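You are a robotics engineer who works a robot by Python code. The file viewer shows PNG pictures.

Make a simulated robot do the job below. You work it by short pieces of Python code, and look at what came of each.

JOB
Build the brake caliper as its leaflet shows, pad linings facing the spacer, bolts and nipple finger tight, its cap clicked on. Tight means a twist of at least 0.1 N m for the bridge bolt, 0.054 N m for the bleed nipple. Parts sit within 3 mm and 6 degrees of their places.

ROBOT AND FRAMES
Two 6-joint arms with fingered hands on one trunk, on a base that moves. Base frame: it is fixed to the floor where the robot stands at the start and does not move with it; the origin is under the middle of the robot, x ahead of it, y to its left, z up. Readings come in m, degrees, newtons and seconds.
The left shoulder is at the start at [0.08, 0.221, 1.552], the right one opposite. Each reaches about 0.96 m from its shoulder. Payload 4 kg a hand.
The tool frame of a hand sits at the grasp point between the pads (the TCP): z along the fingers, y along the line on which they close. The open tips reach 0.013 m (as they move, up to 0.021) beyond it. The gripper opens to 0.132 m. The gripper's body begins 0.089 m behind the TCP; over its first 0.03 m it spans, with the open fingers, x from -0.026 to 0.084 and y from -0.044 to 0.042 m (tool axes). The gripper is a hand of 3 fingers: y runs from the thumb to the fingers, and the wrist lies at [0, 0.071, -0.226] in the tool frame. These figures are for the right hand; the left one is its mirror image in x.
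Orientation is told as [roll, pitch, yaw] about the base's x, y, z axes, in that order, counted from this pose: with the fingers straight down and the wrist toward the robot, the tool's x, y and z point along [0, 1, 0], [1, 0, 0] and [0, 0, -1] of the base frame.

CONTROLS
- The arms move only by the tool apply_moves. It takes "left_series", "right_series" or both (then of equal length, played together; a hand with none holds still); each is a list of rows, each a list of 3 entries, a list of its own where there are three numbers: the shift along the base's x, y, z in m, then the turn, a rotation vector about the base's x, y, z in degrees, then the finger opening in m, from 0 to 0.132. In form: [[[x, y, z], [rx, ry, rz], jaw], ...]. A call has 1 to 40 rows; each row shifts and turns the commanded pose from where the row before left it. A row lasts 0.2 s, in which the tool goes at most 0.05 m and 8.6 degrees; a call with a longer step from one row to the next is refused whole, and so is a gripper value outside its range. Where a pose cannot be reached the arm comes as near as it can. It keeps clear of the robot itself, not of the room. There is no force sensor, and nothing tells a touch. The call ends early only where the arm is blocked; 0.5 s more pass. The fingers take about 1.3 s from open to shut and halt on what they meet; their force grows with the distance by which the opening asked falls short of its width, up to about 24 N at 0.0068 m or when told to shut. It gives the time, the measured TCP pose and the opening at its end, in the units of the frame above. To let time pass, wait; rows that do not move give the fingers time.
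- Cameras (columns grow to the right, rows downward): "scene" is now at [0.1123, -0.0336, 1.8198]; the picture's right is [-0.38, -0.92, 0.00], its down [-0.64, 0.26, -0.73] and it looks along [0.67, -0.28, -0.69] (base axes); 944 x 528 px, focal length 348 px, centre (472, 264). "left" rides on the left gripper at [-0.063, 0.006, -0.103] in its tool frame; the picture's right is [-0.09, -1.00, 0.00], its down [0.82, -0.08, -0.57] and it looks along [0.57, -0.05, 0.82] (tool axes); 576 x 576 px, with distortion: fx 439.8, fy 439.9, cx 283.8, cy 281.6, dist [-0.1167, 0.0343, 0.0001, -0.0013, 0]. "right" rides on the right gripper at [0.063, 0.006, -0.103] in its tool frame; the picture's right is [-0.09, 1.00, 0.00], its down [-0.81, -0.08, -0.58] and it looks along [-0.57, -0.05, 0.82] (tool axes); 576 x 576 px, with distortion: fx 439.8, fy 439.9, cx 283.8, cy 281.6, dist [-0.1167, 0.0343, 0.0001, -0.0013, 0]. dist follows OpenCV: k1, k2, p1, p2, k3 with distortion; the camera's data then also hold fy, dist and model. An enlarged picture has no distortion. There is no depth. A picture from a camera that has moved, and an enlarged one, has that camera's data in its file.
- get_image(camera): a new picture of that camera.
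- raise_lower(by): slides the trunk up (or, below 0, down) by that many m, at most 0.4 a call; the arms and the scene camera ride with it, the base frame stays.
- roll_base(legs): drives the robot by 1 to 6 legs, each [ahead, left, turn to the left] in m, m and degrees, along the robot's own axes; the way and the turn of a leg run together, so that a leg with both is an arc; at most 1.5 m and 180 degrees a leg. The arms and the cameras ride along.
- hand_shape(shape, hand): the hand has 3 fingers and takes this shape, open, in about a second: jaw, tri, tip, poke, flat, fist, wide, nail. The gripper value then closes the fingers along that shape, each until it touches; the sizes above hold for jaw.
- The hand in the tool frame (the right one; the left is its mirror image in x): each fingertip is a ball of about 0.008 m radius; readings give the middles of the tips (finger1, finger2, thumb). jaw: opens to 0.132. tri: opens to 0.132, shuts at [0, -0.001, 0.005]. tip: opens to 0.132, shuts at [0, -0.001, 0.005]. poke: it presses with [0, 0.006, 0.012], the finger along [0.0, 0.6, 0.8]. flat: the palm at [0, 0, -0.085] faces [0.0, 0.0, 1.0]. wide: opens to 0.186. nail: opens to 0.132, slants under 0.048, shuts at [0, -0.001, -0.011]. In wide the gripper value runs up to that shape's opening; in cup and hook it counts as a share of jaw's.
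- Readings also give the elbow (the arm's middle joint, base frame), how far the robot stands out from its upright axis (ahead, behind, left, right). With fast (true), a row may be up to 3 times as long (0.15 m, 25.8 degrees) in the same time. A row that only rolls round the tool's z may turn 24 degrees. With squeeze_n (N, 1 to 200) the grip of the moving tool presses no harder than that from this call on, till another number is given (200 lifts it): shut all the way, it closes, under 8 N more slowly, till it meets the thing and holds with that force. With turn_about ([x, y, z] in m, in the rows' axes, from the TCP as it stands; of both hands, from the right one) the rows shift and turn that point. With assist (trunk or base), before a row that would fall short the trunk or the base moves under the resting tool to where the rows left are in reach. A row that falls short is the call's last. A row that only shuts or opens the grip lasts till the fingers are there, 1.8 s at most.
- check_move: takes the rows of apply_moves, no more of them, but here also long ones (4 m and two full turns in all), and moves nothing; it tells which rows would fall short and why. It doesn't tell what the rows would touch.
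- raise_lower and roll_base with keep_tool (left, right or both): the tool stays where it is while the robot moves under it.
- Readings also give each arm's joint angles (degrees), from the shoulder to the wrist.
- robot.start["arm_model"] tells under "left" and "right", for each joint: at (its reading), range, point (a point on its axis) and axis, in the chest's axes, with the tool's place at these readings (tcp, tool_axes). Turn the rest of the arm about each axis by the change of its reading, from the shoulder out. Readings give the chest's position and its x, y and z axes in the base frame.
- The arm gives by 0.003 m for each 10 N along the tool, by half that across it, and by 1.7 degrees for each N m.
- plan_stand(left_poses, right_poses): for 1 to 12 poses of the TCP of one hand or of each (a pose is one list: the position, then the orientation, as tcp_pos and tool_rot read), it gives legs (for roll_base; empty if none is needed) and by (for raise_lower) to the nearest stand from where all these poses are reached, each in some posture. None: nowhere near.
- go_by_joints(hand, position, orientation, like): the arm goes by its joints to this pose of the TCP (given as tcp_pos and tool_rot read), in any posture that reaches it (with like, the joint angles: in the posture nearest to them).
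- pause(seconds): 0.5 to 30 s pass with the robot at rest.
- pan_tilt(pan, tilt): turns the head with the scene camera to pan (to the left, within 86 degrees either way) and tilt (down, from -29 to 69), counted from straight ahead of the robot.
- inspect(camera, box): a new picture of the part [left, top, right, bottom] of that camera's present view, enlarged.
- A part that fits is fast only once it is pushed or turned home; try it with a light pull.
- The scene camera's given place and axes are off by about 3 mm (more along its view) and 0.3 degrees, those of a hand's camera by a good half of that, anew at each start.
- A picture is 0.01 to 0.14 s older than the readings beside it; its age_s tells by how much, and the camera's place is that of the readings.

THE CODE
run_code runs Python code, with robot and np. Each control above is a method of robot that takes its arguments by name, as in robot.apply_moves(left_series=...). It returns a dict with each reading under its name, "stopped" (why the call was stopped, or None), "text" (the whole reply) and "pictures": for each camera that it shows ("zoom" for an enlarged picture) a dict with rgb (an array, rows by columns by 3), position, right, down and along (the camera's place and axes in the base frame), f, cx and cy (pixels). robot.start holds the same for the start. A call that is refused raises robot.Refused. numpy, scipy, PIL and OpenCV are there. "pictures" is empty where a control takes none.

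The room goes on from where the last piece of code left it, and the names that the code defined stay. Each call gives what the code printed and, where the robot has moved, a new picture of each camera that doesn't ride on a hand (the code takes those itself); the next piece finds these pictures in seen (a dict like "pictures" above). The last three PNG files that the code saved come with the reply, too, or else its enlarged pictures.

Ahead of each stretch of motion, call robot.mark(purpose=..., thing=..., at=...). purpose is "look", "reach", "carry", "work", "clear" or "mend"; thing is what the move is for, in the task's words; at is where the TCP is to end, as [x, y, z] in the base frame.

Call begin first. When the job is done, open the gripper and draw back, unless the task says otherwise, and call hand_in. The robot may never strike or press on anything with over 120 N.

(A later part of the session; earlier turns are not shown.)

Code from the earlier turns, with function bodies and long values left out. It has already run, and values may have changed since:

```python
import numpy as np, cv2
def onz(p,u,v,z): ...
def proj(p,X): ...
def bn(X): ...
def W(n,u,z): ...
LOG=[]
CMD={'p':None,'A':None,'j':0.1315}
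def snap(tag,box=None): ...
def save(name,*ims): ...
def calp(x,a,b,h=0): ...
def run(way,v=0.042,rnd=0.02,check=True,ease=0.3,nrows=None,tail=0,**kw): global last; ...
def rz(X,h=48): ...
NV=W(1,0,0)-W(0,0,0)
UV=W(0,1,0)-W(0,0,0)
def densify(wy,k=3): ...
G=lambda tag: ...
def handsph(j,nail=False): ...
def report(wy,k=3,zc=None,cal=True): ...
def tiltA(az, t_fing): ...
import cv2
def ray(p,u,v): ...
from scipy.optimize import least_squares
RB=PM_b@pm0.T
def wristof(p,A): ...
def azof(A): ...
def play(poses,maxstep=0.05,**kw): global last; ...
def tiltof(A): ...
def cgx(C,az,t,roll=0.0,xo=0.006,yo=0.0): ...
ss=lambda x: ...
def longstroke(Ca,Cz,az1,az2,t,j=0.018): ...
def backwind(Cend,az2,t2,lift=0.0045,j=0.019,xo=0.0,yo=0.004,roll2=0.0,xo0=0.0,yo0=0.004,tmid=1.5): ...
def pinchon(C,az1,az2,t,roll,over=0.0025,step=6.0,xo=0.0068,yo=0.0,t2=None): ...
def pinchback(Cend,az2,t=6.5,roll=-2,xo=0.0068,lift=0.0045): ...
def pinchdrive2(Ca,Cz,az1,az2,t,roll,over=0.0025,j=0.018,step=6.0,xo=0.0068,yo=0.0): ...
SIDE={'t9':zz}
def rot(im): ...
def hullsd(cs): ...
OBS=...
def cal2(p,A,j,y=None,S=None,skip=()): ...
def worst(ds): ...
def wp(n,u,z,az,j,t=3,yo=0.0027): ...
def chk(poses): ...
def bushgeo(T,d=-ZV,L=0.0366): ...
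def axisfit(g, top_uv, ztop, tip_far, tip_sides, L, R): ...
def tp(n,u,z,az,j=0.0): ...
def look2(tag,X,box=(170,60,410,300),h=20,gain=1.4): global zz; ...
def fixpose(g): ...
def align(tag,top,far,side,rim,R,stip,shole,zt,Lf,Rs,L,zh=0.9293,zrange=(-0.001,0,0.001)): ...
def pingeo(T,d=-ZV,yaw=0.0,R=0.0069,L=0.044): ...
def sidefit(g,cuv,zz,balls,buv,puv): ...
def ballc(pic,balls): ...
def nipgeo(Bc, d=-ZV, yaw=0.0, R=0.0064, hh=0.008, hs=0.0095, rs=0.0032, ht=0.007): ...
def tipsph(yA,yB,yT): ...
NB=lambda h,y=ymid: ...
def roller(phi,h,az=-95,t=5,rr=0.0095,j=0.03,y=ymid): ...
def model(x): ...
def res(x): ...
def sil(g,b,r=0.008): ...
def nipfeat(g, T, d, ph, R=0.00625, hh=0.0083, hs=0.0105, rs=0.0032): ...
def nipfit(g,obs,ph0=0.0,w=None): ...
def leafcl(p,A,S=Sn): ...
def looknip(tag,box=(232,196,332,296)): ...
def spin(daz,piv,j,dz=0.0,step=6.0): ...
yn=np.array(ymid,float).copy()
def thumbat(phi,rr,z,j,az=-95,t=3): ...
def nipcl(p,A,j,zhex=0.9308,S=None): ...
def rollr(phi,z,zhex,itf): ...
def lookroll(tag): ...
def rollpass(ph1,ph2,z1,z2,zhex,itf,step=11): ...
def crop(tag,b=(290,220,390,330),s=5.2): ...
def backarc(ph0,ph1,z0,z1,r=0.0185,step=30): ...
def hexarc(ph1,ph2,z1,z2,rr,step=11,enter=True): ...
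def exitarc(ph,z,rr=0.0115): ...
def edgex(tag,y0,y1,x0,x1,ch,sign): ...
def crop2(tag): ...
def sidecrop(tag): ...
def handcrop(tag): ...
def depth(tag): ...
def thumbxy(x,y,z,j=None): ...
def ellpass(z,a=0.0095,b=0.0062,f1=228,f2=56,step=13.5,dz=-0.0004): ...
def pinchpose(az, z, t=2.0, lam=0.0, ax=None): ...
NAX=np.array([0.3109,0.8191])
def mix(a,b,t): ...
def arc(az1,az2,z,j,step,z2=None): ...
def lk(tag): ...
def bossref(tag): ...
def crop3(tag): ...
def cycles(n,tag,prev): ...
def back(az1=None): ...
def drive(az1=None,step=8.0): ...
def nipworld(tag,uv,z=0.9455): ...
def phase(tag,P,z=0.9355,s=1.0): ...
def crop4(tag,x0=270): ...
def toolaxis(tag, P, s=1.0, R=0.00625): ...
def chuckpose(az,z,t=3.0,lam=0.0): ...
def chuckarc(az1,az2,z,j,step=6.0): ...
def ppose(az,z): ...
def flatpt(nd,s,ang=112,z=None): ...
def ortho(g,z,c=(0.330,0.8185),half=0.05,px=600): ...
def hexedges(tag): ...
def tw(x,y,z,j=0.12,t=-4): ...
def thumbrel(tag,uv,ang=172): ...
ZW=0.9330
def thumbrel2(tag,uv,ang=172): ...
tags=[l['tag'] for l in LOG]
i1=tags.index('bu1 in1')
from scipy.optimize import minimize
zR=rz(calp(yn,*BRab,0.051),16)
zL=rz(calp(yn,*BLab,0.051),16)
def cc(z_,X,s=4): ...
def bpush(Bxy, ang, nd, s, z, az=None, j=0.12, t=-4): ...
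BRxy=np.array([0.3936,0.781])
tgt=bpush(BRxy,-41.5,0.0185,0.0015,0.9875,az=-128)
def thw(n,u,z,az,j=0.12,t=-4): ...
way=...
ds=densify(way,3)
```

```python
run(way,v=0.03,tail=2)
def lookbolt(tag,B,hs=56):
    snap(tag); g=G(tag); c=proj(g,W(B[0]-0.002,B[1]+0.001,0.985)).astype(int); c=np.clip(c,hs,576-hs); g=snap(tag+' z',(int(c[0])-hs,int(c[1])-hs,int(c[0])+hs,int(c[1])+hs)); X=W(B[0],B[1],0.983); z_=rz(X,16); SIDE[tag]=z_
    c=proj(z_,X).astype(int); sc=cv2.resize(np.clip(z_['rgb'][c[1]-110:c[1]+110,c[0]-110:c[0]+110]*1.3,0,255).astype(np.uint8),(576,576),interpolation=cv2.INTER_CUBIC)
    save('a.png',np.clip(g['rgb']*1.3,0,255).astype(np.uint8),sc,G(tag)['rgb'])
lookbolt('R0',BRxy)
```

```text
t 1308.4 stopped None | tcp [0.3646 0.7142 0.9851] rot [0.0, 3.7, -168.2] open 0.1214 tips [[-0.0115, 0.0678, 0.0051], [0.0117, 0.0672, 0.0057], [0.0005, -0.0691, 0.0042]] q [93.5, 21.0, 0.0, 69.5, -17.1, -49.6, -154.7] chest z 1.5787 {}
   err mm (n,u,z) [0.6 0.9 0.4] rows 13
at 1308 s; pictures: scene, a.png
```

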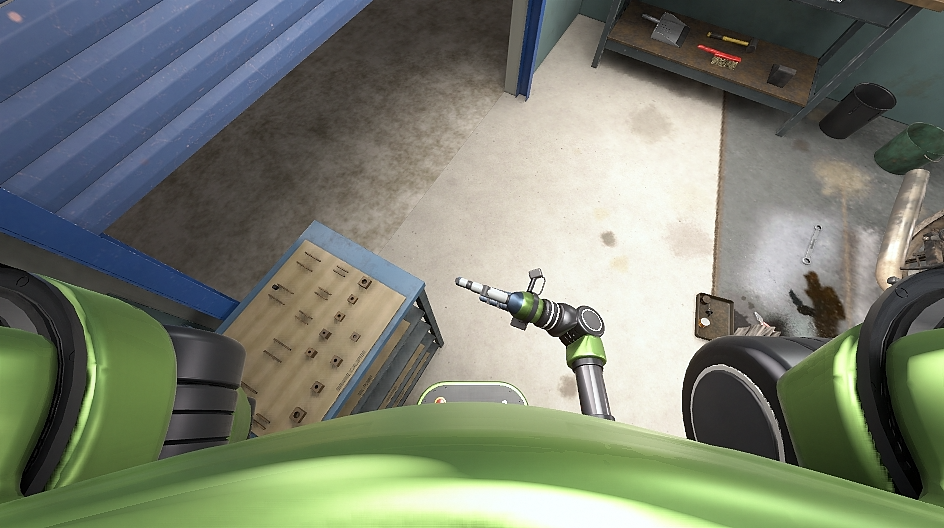

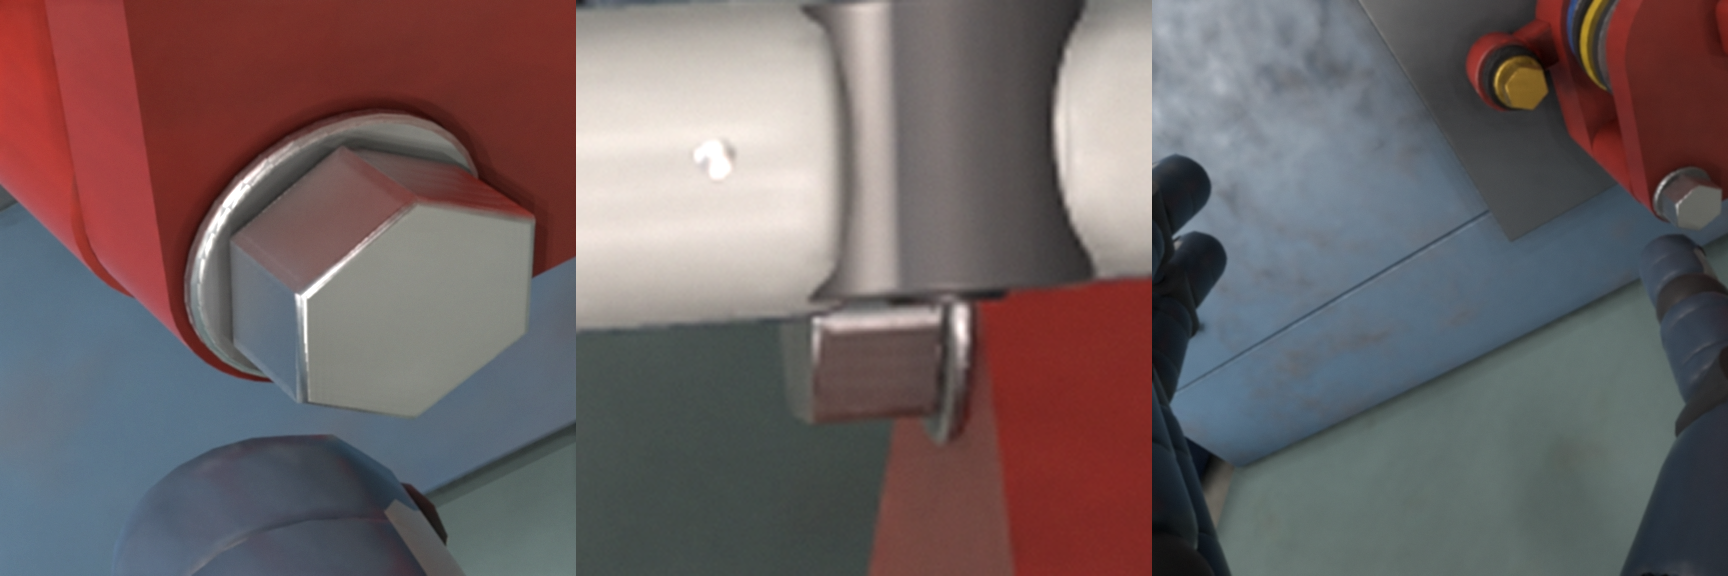

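```python
def zat(pic,uv,xy):
    o,dr=ray(pic,*uv); X=W(xy[0],xy[1],0); t=((X-o)[:2]@dr[:2])/(dr[:2]@dr[:2]); return (o+t*dr)[2]
c=proj(zR,calp(yn,*BRab,0.051)).astype(int)
zb=zat(zR,(c[0]-72+212/4,c[1]-72+333/4),BRxy)
zn=zat(SIDE['w4'],(160+(742+4-576)/2.4,150+349/2.4),NAX)
print('head top over stem top',round(zb-zn,4))
def boltrel(tag,P,ztop,ang0):
    g=fixpose(G(tag+' z')); v=np.array([bn(onz(g,x,y,ztop)) for x,y in P])[:,:2]
    r=least_squares(lambda c:np.hypot(*(v-c[:2]).T)-c[2],[*v.mean(0),0.0075]) if len(P)>3 else least_squares(lambda c:np.hypot(*(v-c[:2]).T)-RB,[*(v.mean(0)-0.004*np.array([np.cos(np.radians(ang0+180)),np.sin(np.radians(ang0+180))]))])
    d=v-r.x[:2]; ph=np.degrees(np.angle(np.sum(np.exp(6j*np.arctan2(d[:,1],d[:,0])))))/6+30; ph=(ph-ang0+30)%60-30+ang0
    Tb=bn(g['tcp']+g['A']@(g['tips'][2]*[0,1,1]-[0,0,0.002])); w=(Tb[:2]-r.x[:2])*1000; a=np.radians(ph)
    return dict(R=np.round(r.x[2:]*1000,2),axis=np.round(r.x[:2],4),flat=round(float(ph),1),normal=round(float(w@[np.cos(a),np.sin(a)]),1),lever=round(float(w@[np.sin(a),-np.cos(a)]),1),below_top=round(float(ztop-Tb[2])*1000,1))
P=[(302,296),(413,203),(534,217),(528,330),(416,416),(305,403)]
for zt in (0.986,0.9875,0.989): print(zt,boltrel('R0',P,zt,-41.5))
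```

```text
head top over stem top 0.0419
0.986 {'R': array([7.41]), 'axis': array([0.3925, 0.7818]), 'flat': -41.7, 'normal': 17.1, 'lever': 1.5, 'below_top': -1.6}
0.9875 {'R': array([7.3]), 'axis': array([0.3912, 0.7812]), 'flat': -41.7, 'normal': 17.6, 'lever': 0.2, 'below_top': -0.1}
0.989 {'R': array([7.19]), 'axis': array([0.39  , 0.7806]), 'flat': -41.7, 'normal': 18.2, 'lever': -1.1, 'below_top': 1.4}
at 1308 s; pictures: none, as the robot has not moved
```

```python
BRxy=np.array([0.3937,0.7796]); AR=138.3
def bp(nd,s,z): return bpush(BRxy,AR,nd,s,z,az=-128)
ps=[bp(-0.018,-0.001,0.993),bp(-0.013,-0.0005,0.9995),bp(0.0,0.0005,1.001),bp(0.013,0.0012,0.9995),bp(0.018,0.0015,0.993),bp(0.0175,0.0015,0.9868),bp(0.0175,0.0015,0.9868)]
play(ps); lookbolt('R1',BRxy)
```

```text
t 1310.1 stopped None | tcp [0.3396 0.7382 0.9846] rot [0.0, 3.7, -168.2] open 0.1214 tips [[-0.0115, 0.0678, 0.0051], [0.0117, 0.0672, 0.0057], [0.0005, -0.0691, 0.0042]] q [97.3, 19.9, 0.0, 70.8, -13.9, -48.8, -159.6] chest z 1.5787 {}
   err mm [0.4 0.2 0.6]
at 1310 s; pictures: scene, a.png
```

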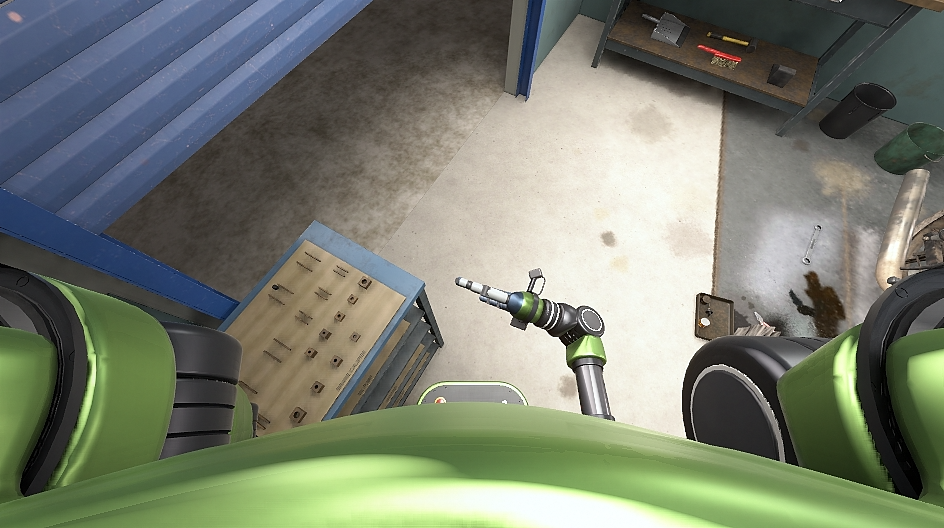

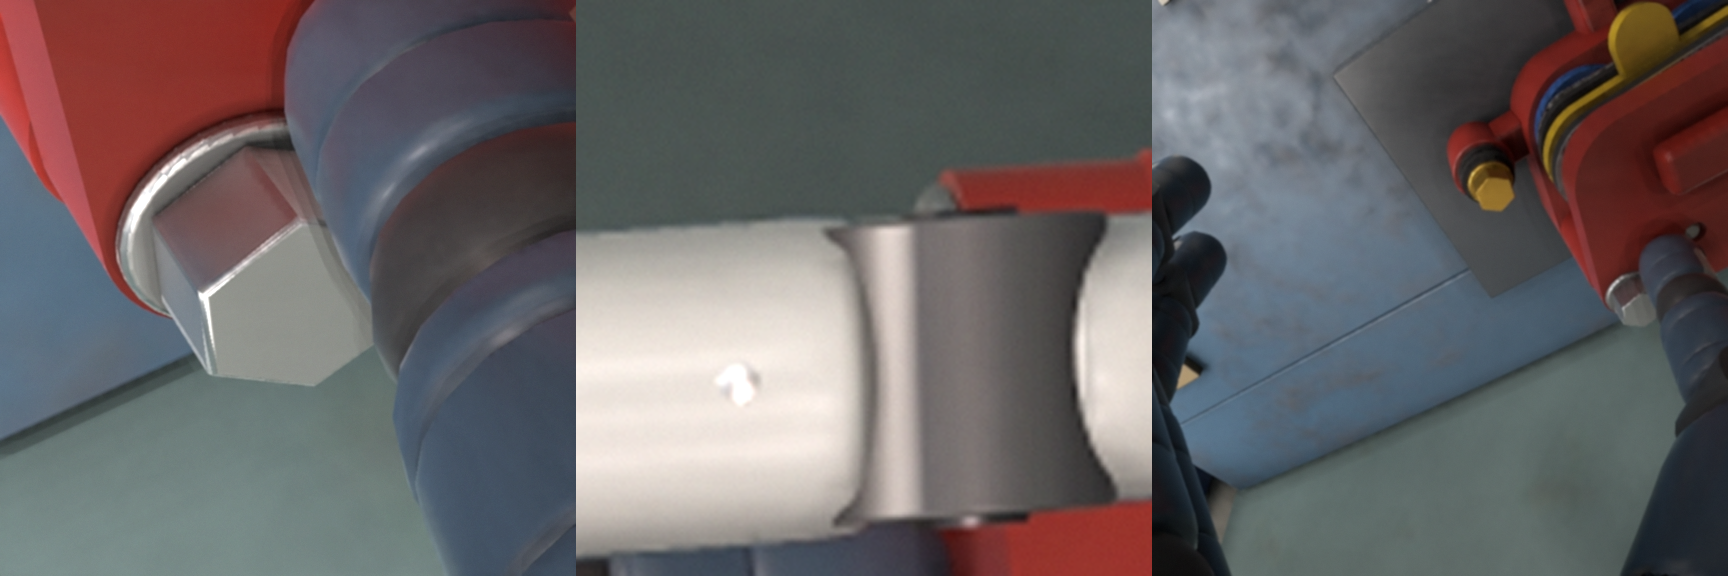

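```python
RB=0.00733
def boltrel(tag,P,ztop,ang0,B0):
    g=fixpose(G(tag+' z')); v=np.array([bn(onz(g,x,y,ztop)) for x,y in P])[:,:2]
    c0=B0-0.003*np.array([g['A'][:,0]@NV,g['A'][:,0]@UV])
    r=least_squares(lambda c:np.hypot(*(v-c[:2]).T)-RB,c0,x_scale=1e-3)
    d=v-r.x[:2]; ph=np.degrees(np.angle(np.sum(np.exp(6j*np.arctan2(d[:,1],d[:,0])))))/6+30; ph=(ph-ang0+30)%60-30+ang0
    Tb=bn(g['tcp']+g['A']@(g['tips'][2]*[0,1,1]-[0,0,0.002])); w=(Tb[:2]-r.x[:2])*1000; a=np.radians(ph)
    return dict(res=round(float(np.abs(r.fun).max()*1000),2),axis=np.round(r.x[:2],4),flat=round(float(ph),1),normal=round(float(w@[np.cos(a),np.sin(a)]),1),lever=round(float(w@[np.sin(a),-np.cos(a)]),1),below_top=round(float(ztop-Tb[2])*1000,1))
print(boltrel('R1',[(303,218),(203,294),(213,374),(314,386)],0.9871,138.3,BRxy))
```

```text
{'res': 0.15, 'axis': array([0.392 , 0.7812]), 'flat': 137.0, 'normal': 17.7, 'lever': 0.6, 'below_top': 0.4}
at 1310 s; pictures: none, as the robot has not moved
```

```python
robot.mark(purpose='work',thing='bridge bolt',at=[float(x) for x in bp(0.010,0.003,0.985)[0]])
ZB=0.9842
play([bp(0.0155,0.002,0.9852),bp(0.012,0.0024,ZB),bp(0.008,0.0026,ZB),bp(0.005,0.0027,ZB),bp(0.0035,0.0027,ZB),bp(0.0035,0.0027,ZB)]); lookbolt('R2',BRxy)
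```

```text
t 1311.4 stopped None | tcp [0.3424 0.7354 0.9811] rot [-0.3, 4.0, -166.9] open 0.1191 tips [[-0.0115, 0.0678, 0.0051], [0.0117, 0.0672, 0.0057], [-0.0003, -0.0685, 0.0042]] q [96.1, 20.5, 0.0, 69.4, -16.5, -48.5, -156.3] chest z 1.5795 {}
   err mm [-8.   5.8 -0.3]
at 1311 s; pictures: scene, a.png
```

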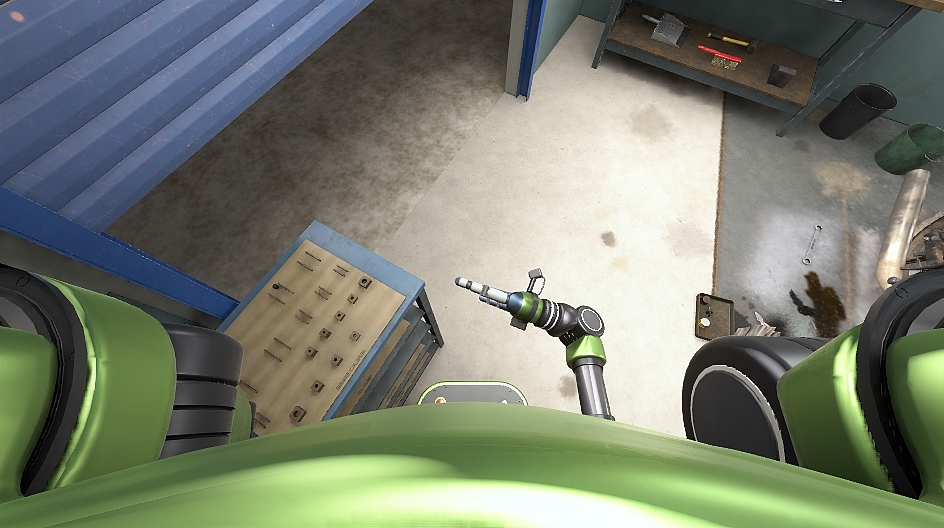

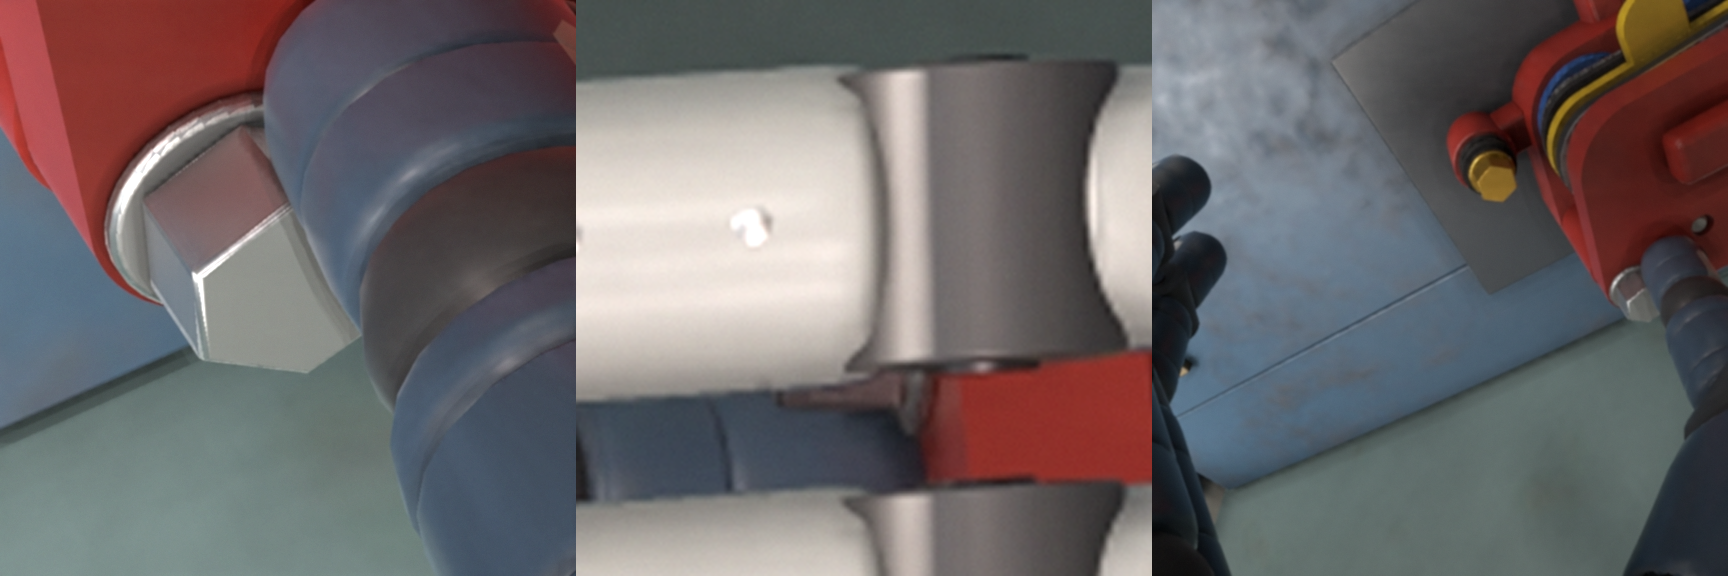

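```python
print(boltrel('R2',[(198,277),(203,358),(307,372)],0.9871,138.3,BRxy))
g=fixpose(G('R2 z')); v=np.array([bn(onz(g,x,y,0.9871)) for x,y in [(198,277),(290,207)]]); e=v[1]-v[0]; print(np.degrees(np.arctan2(e[1],e[0])))
```

```text
{'res': 0.04, 'axis': array([0.3902, 0.7814]), 'flat': 137.0, 'normal': 13.6, 'lever': 1.3, 'below_top': 3.1}
108.67798010741485
at 1311 s; pictures: none, as the robot has not moved
```

```python
play([bp(0.0052,0.0040,ZB+0.0005)]+[bp(0.0058,0.0052,ZB+0.0005)]*4); lookbolt('R3',BRxy)
```

```text
t 1312.9 stopped None | tcp [0.3444 0.7367 0.9819] rot [-0.2, 4.1, -167.0] open 0.1199 tips [[-0.0115, 0.0678, 0.0051], [0.0117, 0.0672, 0.0057], [0.0005, -0.0681, 0.0039]] q [96.3, 20.8, 0.0, 69.0, -16.4, -48.2, -156.4] chest z 1.5787 {}
   err mm [-6.   3.7  0. ]
at 1313 s; pictures: scene, a.png
```

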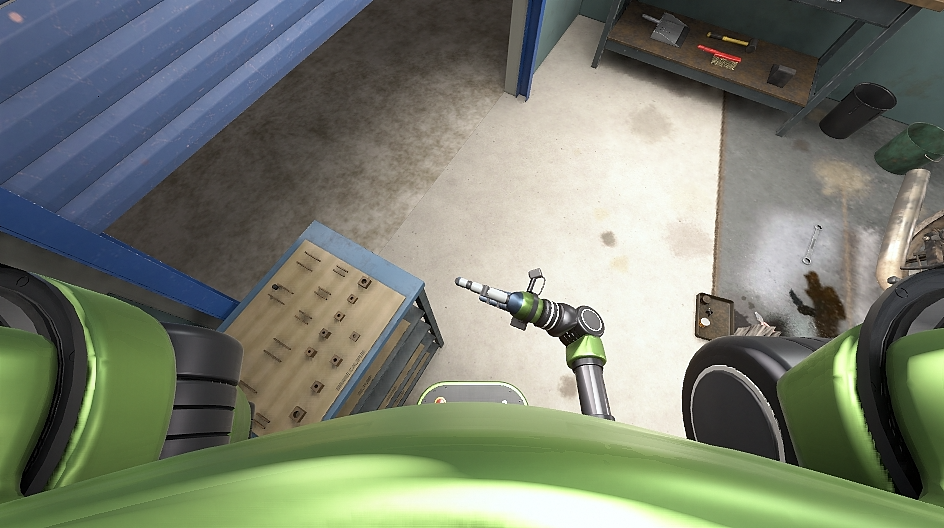

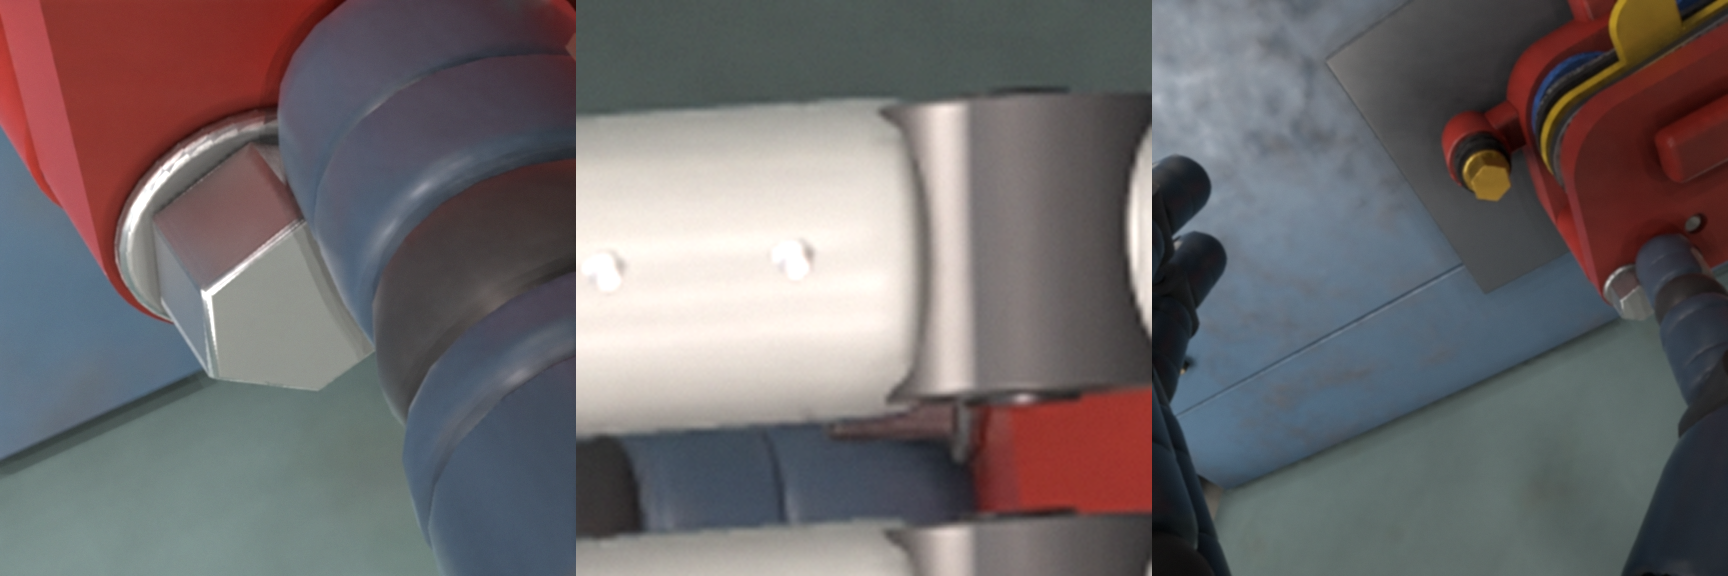

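```python
print(boltrel('R3',[(207,293),(214,376),(319,391)],0.9871,138.3,BRxy))
play([bp(0.0058,0.0072,ZB+0.0005)]+[bp(0.0058,0.0092,ZB+0.0005)]*3); lookbolt('R4',BRxy)
```

```text
{'res': 0.05, 'axis': array([0.3921, 0.7814]), 'flat': 136.7, 'normal': 14.1, 'lever': 2.2, 'below_top': 1.8}
t 1314.3 stopped None | tcp [0.3543 0.738  0.9831] rot [0.0, 3.9, -168.4] open 0.12 tips [[-0.0115, 0.0678, 0.0051], [0.0117, 0.0672, 0.0057], [0.0001, -0.0721, 0.0029]] q [96.2, 21.7, 0.0, 67.9, -15.0, -47.7, -158.1] chest z 1.5779 {}
   err mm [1.3 2.1 1.2]
at 1314 s; pictures: scene, a.png
```

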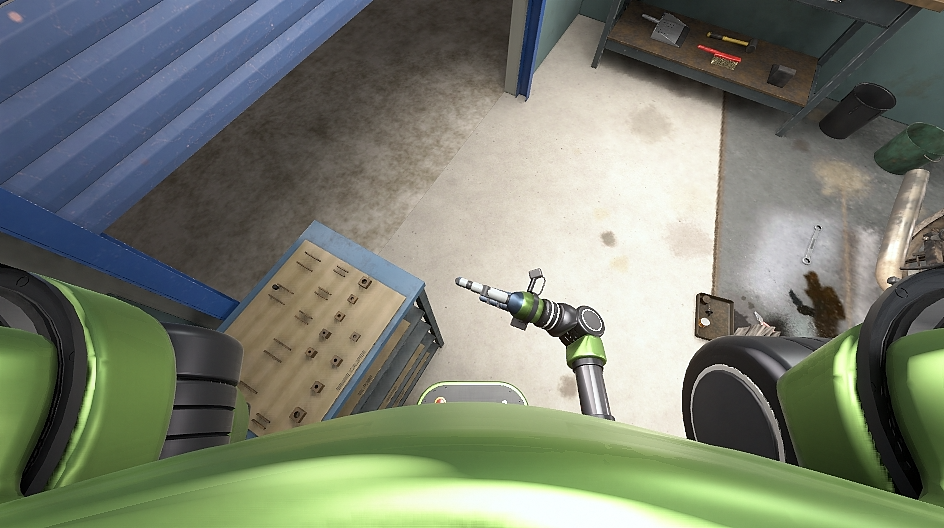

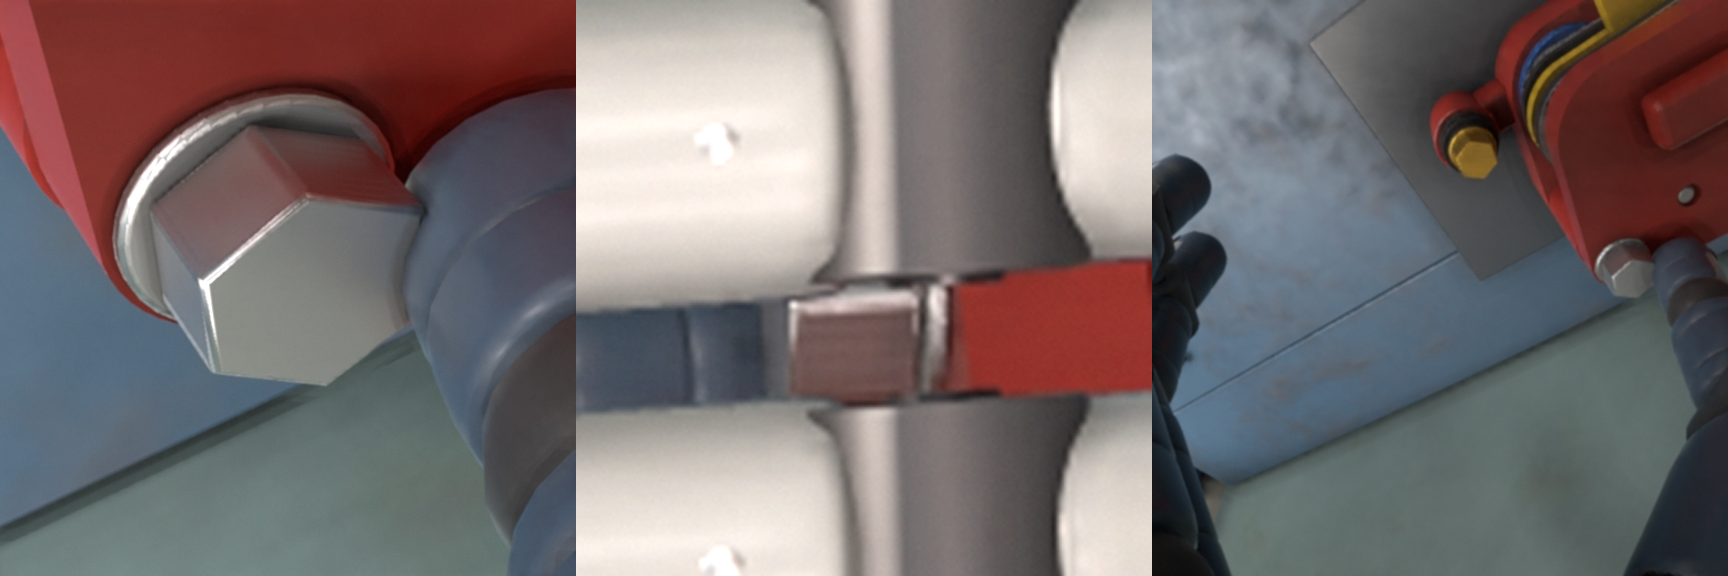

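```python
print(boltrel('R4',[(305,196),(204,282),(213,372),(325,385)],0.9871,138.3,BRxy))
BLxy=np.array([0.3941,0.8552]); AL=169.0
def bl(nd,s,z): return bpush(BLxy,AL,nd,s,z,az=-99)
robot.mark(purpose='reach',thing='bridge bolt',at=[float(x) for x in bl(0.0175,0.002,0.9868)[0]])
way=[bp(0.006,0.0185,0.990),thw(0.394,0.812,0.9965,-118),thw(0.380,0.845,0.995,-104),bl(0.0185,0.002,0.991),bl(0.0175,0.002,0.9870)]
ds=densify(way,3)
report(way,3,cal=False); print([int(leafcl(p,A,handsph(j))[0]*1000) for p,A,j in ds],[worst([cal2(p,A,j,yn)]) for p,A,j in ds[2::2]],[np.round(wristof(p,A),3).tolist() for p,A,j in way])
```

```text
{'res': 0.12, 'axis': array([0.3912, 0.7818]), 'flat': 137.2, 'normal': 6.2, 'lever': 13.2, 'below_top': 0.6}
q6 [47, 47, 47, 48, 49, 51, 52, 53, 54, 54, 54, 54, 54, 53, 53]
D [637, 638, 640, 642, 644, 646, 654, 662, 671, 676, 681, 686, 687, 688, 689]
fore [49, 50, 51, 54, 57, 61, 61, 62, 64, 64, 64, 65, 65, 64, 64]
[83, 85, 88, 88, 86, 85, 84, 84, 84, 85, 86, 87, 88, 89, 90] ['postR 0.6 bridge 4.1', 'bridge 8.4 postR 9.9', 'bridge 10.1 postL 17.0', 'postL 3.0 bridge 9.1', 'postL -0.0 bridge 6.4', 'postL 0.2 bridge 3.8', 'postL -0.7 bridge 1.1'] [[0.306, 0.675, 1.208], [0.321, 0.675, 1.214], [0.342, 0.694, 1.213], [0.352, 0.707, 1.209], [0.353, 0.707, 1.205]]
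at 1314 s; pictures: none, as the robot has not moved
```

```python
run(way,v=0.028,tail=2); lookbolt('L0',BLxy)
```

```text
t 1316.7 stopped None | tcp [0.3678 0.7931 0.9837] rot [-0.1, 3.7, -139.4] open 0.1197 tips [[-0.0115, 0.0678, 0.0051], [0.0117, 0.0672, 0.0057], [0.0001, -0.069, 0.0036]] q [96.3, 35.8, 0.0, 45.2, -37.5, -53.3, -119.8] chest z 1.5779 {}
   err mm (n,u,z) [ 1.3  0.7 -0.5] rows 11
at 1317 s; pictures: scene, a.png
```

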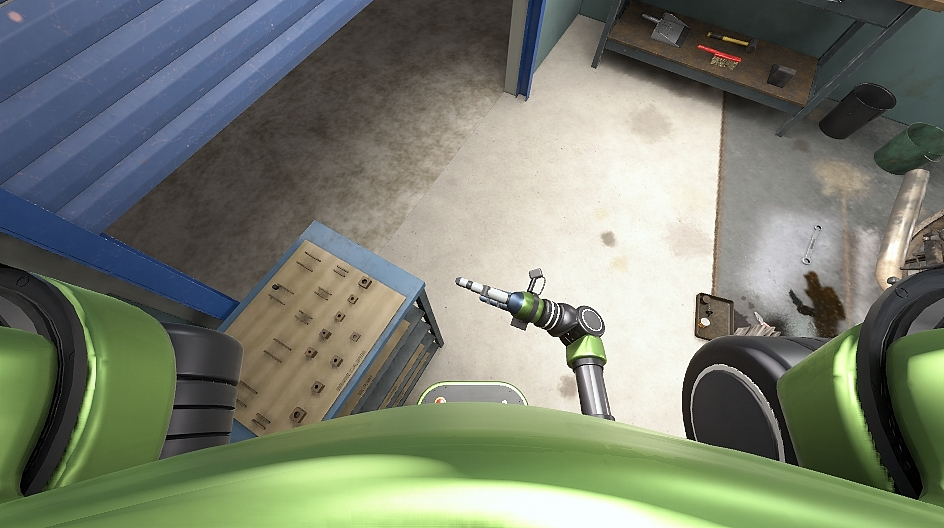

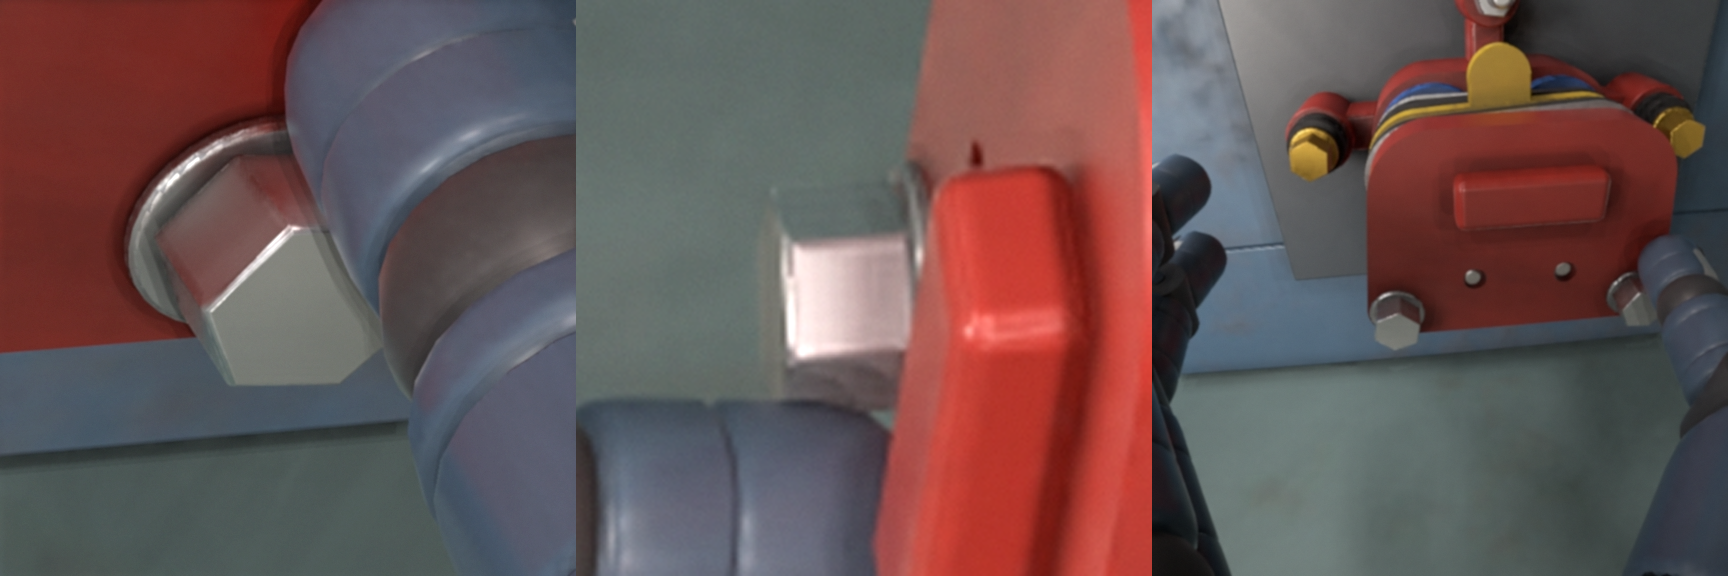

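```python
print(boltrel('L0',[(294,227),(207,311),(230,384),(337,383)],0.9871,169,BLxy))
gT=fixpose(snap('top view',(150,20,530,400))); save('b.png',np.clip(gT['rgb']*1.3,0,255).astype(np.uint8),ortho(gT,0.9545,c=(0.345,0.8185)))
```

```text
{'res': 0.14, 'axis': array([0.3924, 0.8574]), 'flat': 173.7, 'normal': 17.5, 'lever': 2.6, 'below_top': -0.4}
at 1317 s; pictures: b.png
```

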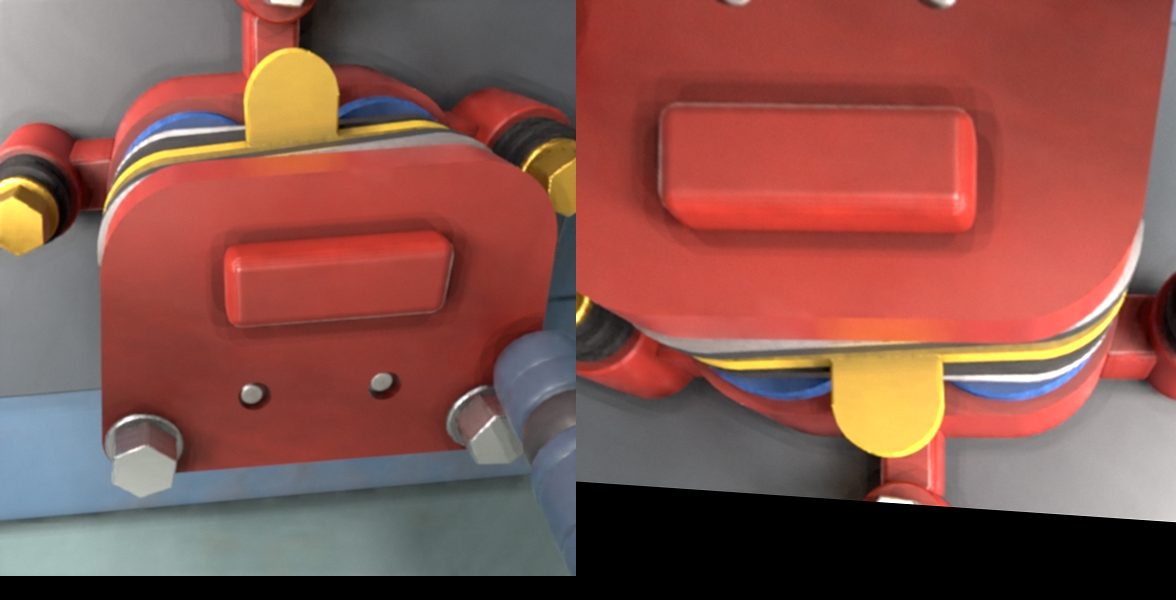

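```python
cT=bn(CMD['p']+CMD['A']@np.array([0,-0.069,0.002])); AL=173.7; a_=np.radians(AL)
BLxy=cT[:2]-0.0180*np.array([np.cos(a_),np.sin(a_)])-0.0024*np.array([np.sin(a_),-np.cos(a_)]); print(np.round(BLxy,4))
robot.mark(purpose='work',thing='bridge bolt',at=[float(x) for x in bl(0.010,0.004,0.985)[0]])
ZB=0.9845
play([bl(0.0158,0.002,0.9852),bl(0.0125,0.0018,ZB),bl(0.009,0.0018,ZB),bl(0.0062,0.002,ZB),bl(0.0058,0.0034,ZB),bl(0.0058,0.0046,ZB),bl(0.0058,0.0046,ZB),bl(0.0058,0.0046,ZB)]); lookbolt('L1',BLxy)
```

```text
[0.3949 0.8561]
t 1318.5 stopped None | tcp [0.3729 0.7935 0.9823] rot [-0.4, 4.1, -138.0] open 0.1204 tips [[-0.0115, 0.0678, 0.0051], [0.0117, 0.0672, 0.0057], [0.0002, -0.0683, 0.0047]] q [95.7, 38.6, 0.0, 39.5, -40.2, -52.4, -115.4] chest z 1.5788 {}
   err mm [-6.   0.3  0.6]
at 1319 s; pictures: scene, a.png
```

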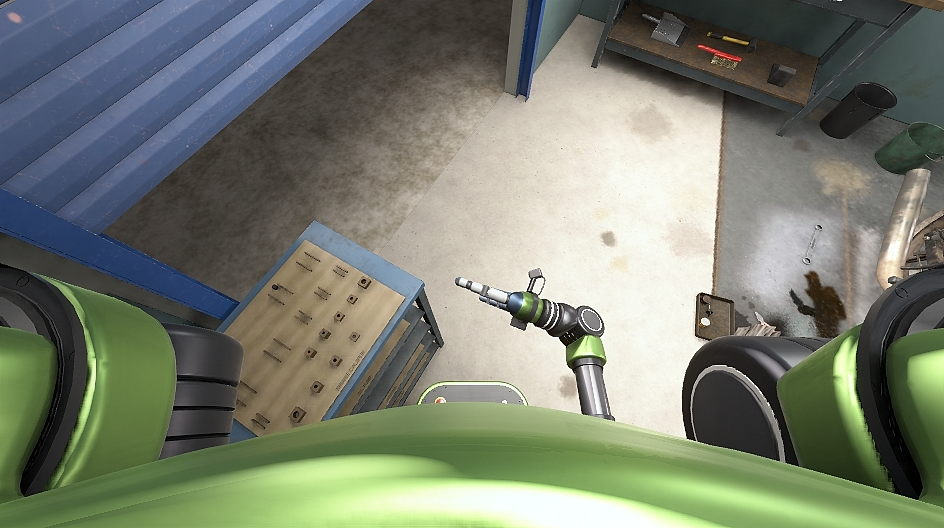

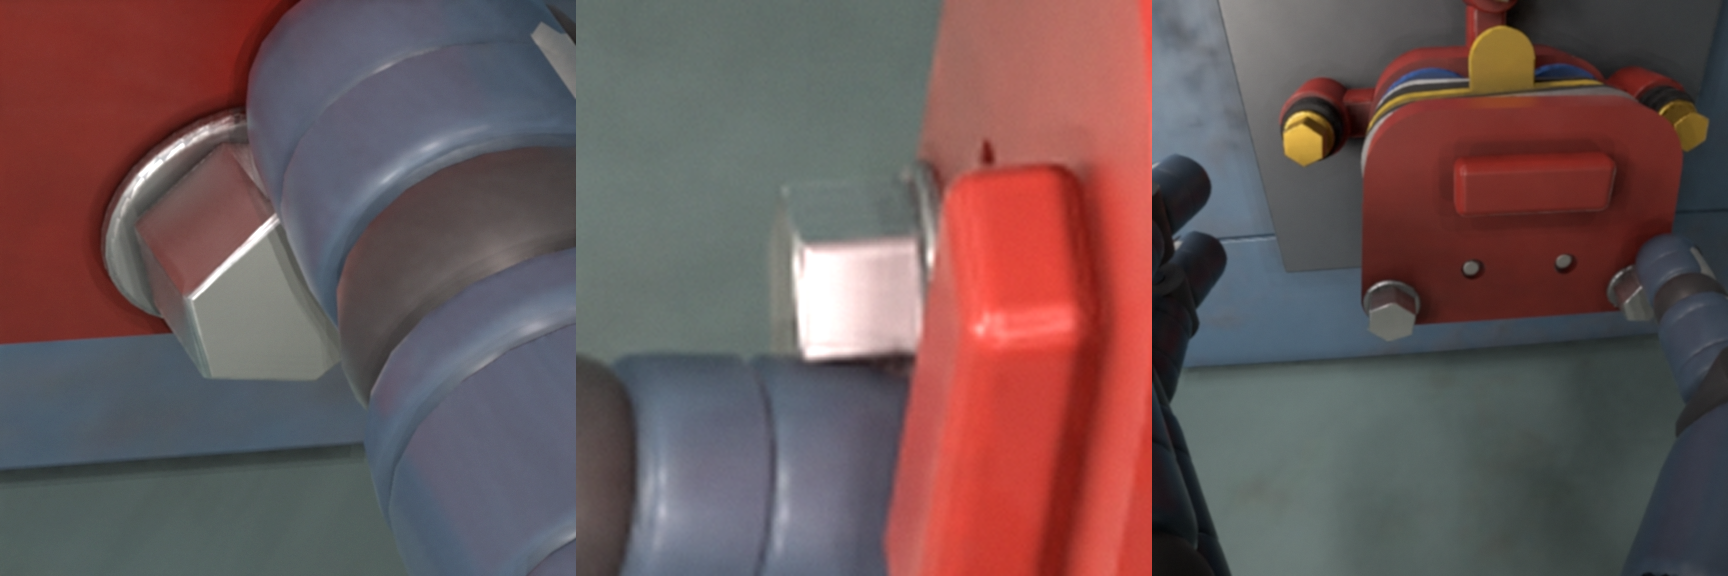

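```python
print(boltrel('L1',[(276,215),(187,299),(209,377),(318,379)],0.9871,173,BLxy))
play([bl(0.0058,0.0060,ZB),bl(0.0058,0.0072,ZB),bl(0.0060,0.0084,ZB),bl(0.0065,0.0100,ZB),bl(0.0095,0.0135,ZB+0.001),bl(0.014,0.016,0.989),bl(0.017,0.016,0.998),bl(0.017,0.016,0.998)]); lookbolt('L2',BLxy)
```

```text
{'res': 0.15, 'axis': array([0.3923, 0.8569]), 'flat': 174.1, 'normal': 13.6, 'lever': 3.6, 'below_top': 2.8}
t 1320.5 stopped None | tcp [0.3699 0.8062 0.9955] rot [-0.2, 3.6, -139.6] open 0.1197 tips [[-0.0115, 0.0678, 0.0051], [0.0117, 0.0672, 0.0057], [0.0001, -0.0688, 0.0039]] q [97.3, 37.6, 0.0, 44.0, -36.8, -53.1, -121.2] chest z 1.5782 {}
   err mm [0.9 0.4 0.3]
at 1320 s; pictures: scene, a.png
```

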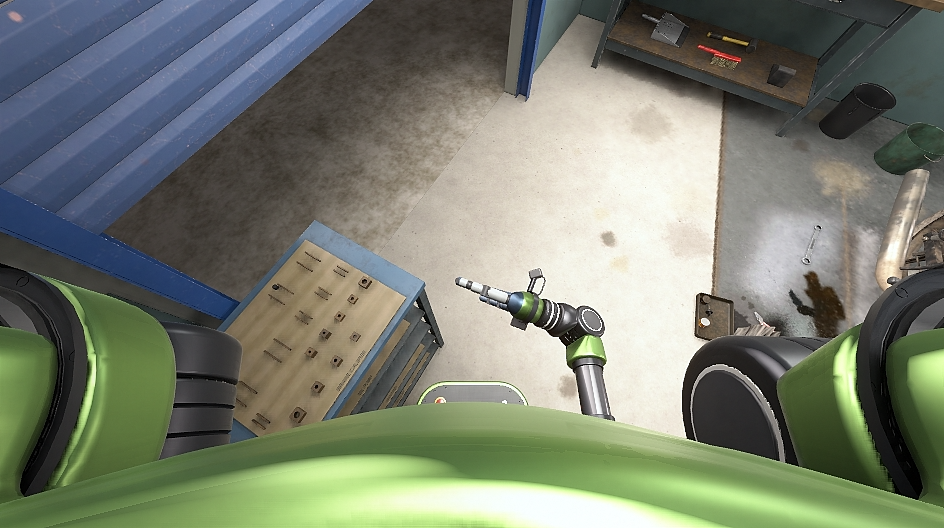

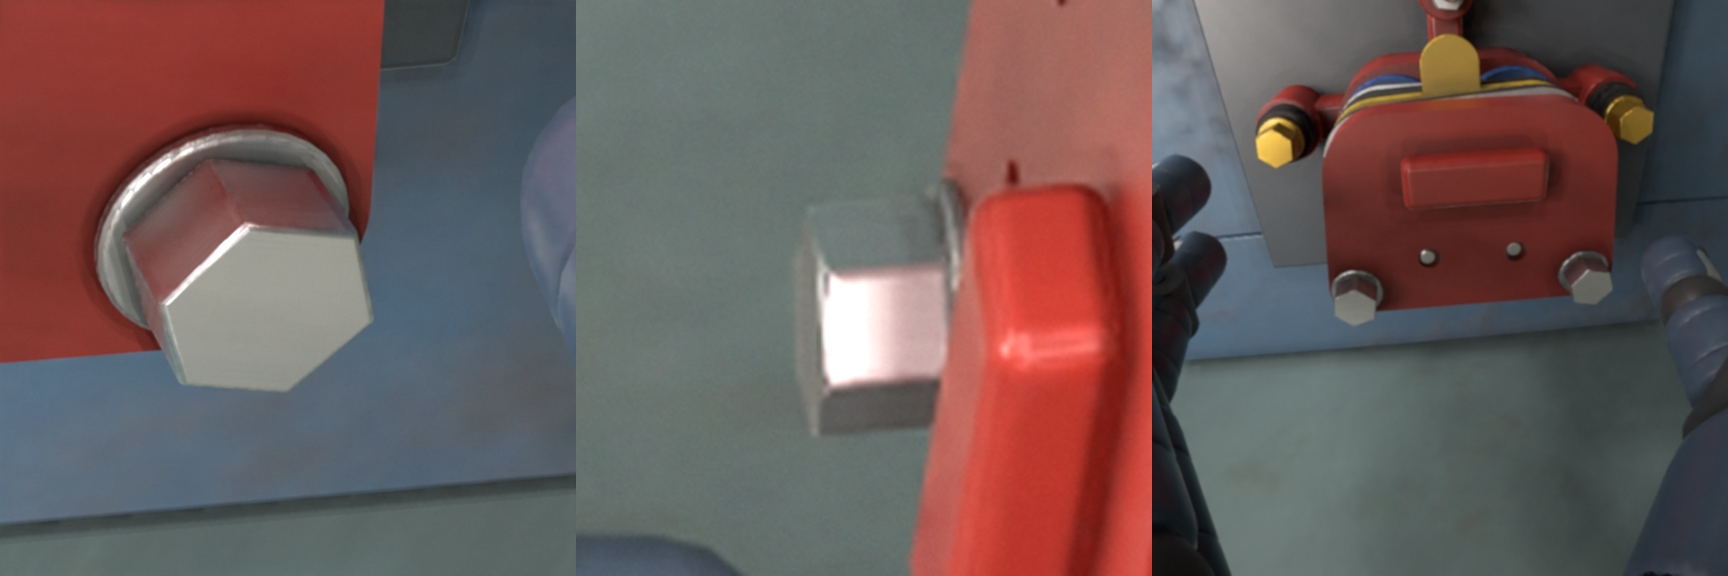

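```python
print(boltrel('L2',[(248,224),(164,305),(183,383),(289,391),(373,318),(357,236)],0.9871,173,BLxy))
def cc2(tag,B):
    z_=SIDE[tag]; c=proj(z_,W(B[0],B[1],0.983)).astype(int); return cv2.resize(np.clip(z_['rgb'][c[1]-60:c[1]+60,c[0]-60:c[0]+60]*1.5,0,255).astype(np.uint8),(480,480),interpolation=cv2.INTER_CUBIC)
zc_=rz(W(0.355,0.231,0.897),16)
save('a.png',cc2('L0',BLxy),cc2('L1',BLxy),cc2('L2',BLxy)); save('b.png',zc_['rgb'],rz(W(0.355,0.231,0.897),60)['rgb'])
```

```text
{'res': 0.18, 'axis': array([0.393 , 0.8554]), 'flat': 168.5, 'normal': 17.7, 'lever': 14.8, 'below_top': -10.2}
at 1320 s; pictures: a.png, b.png
```

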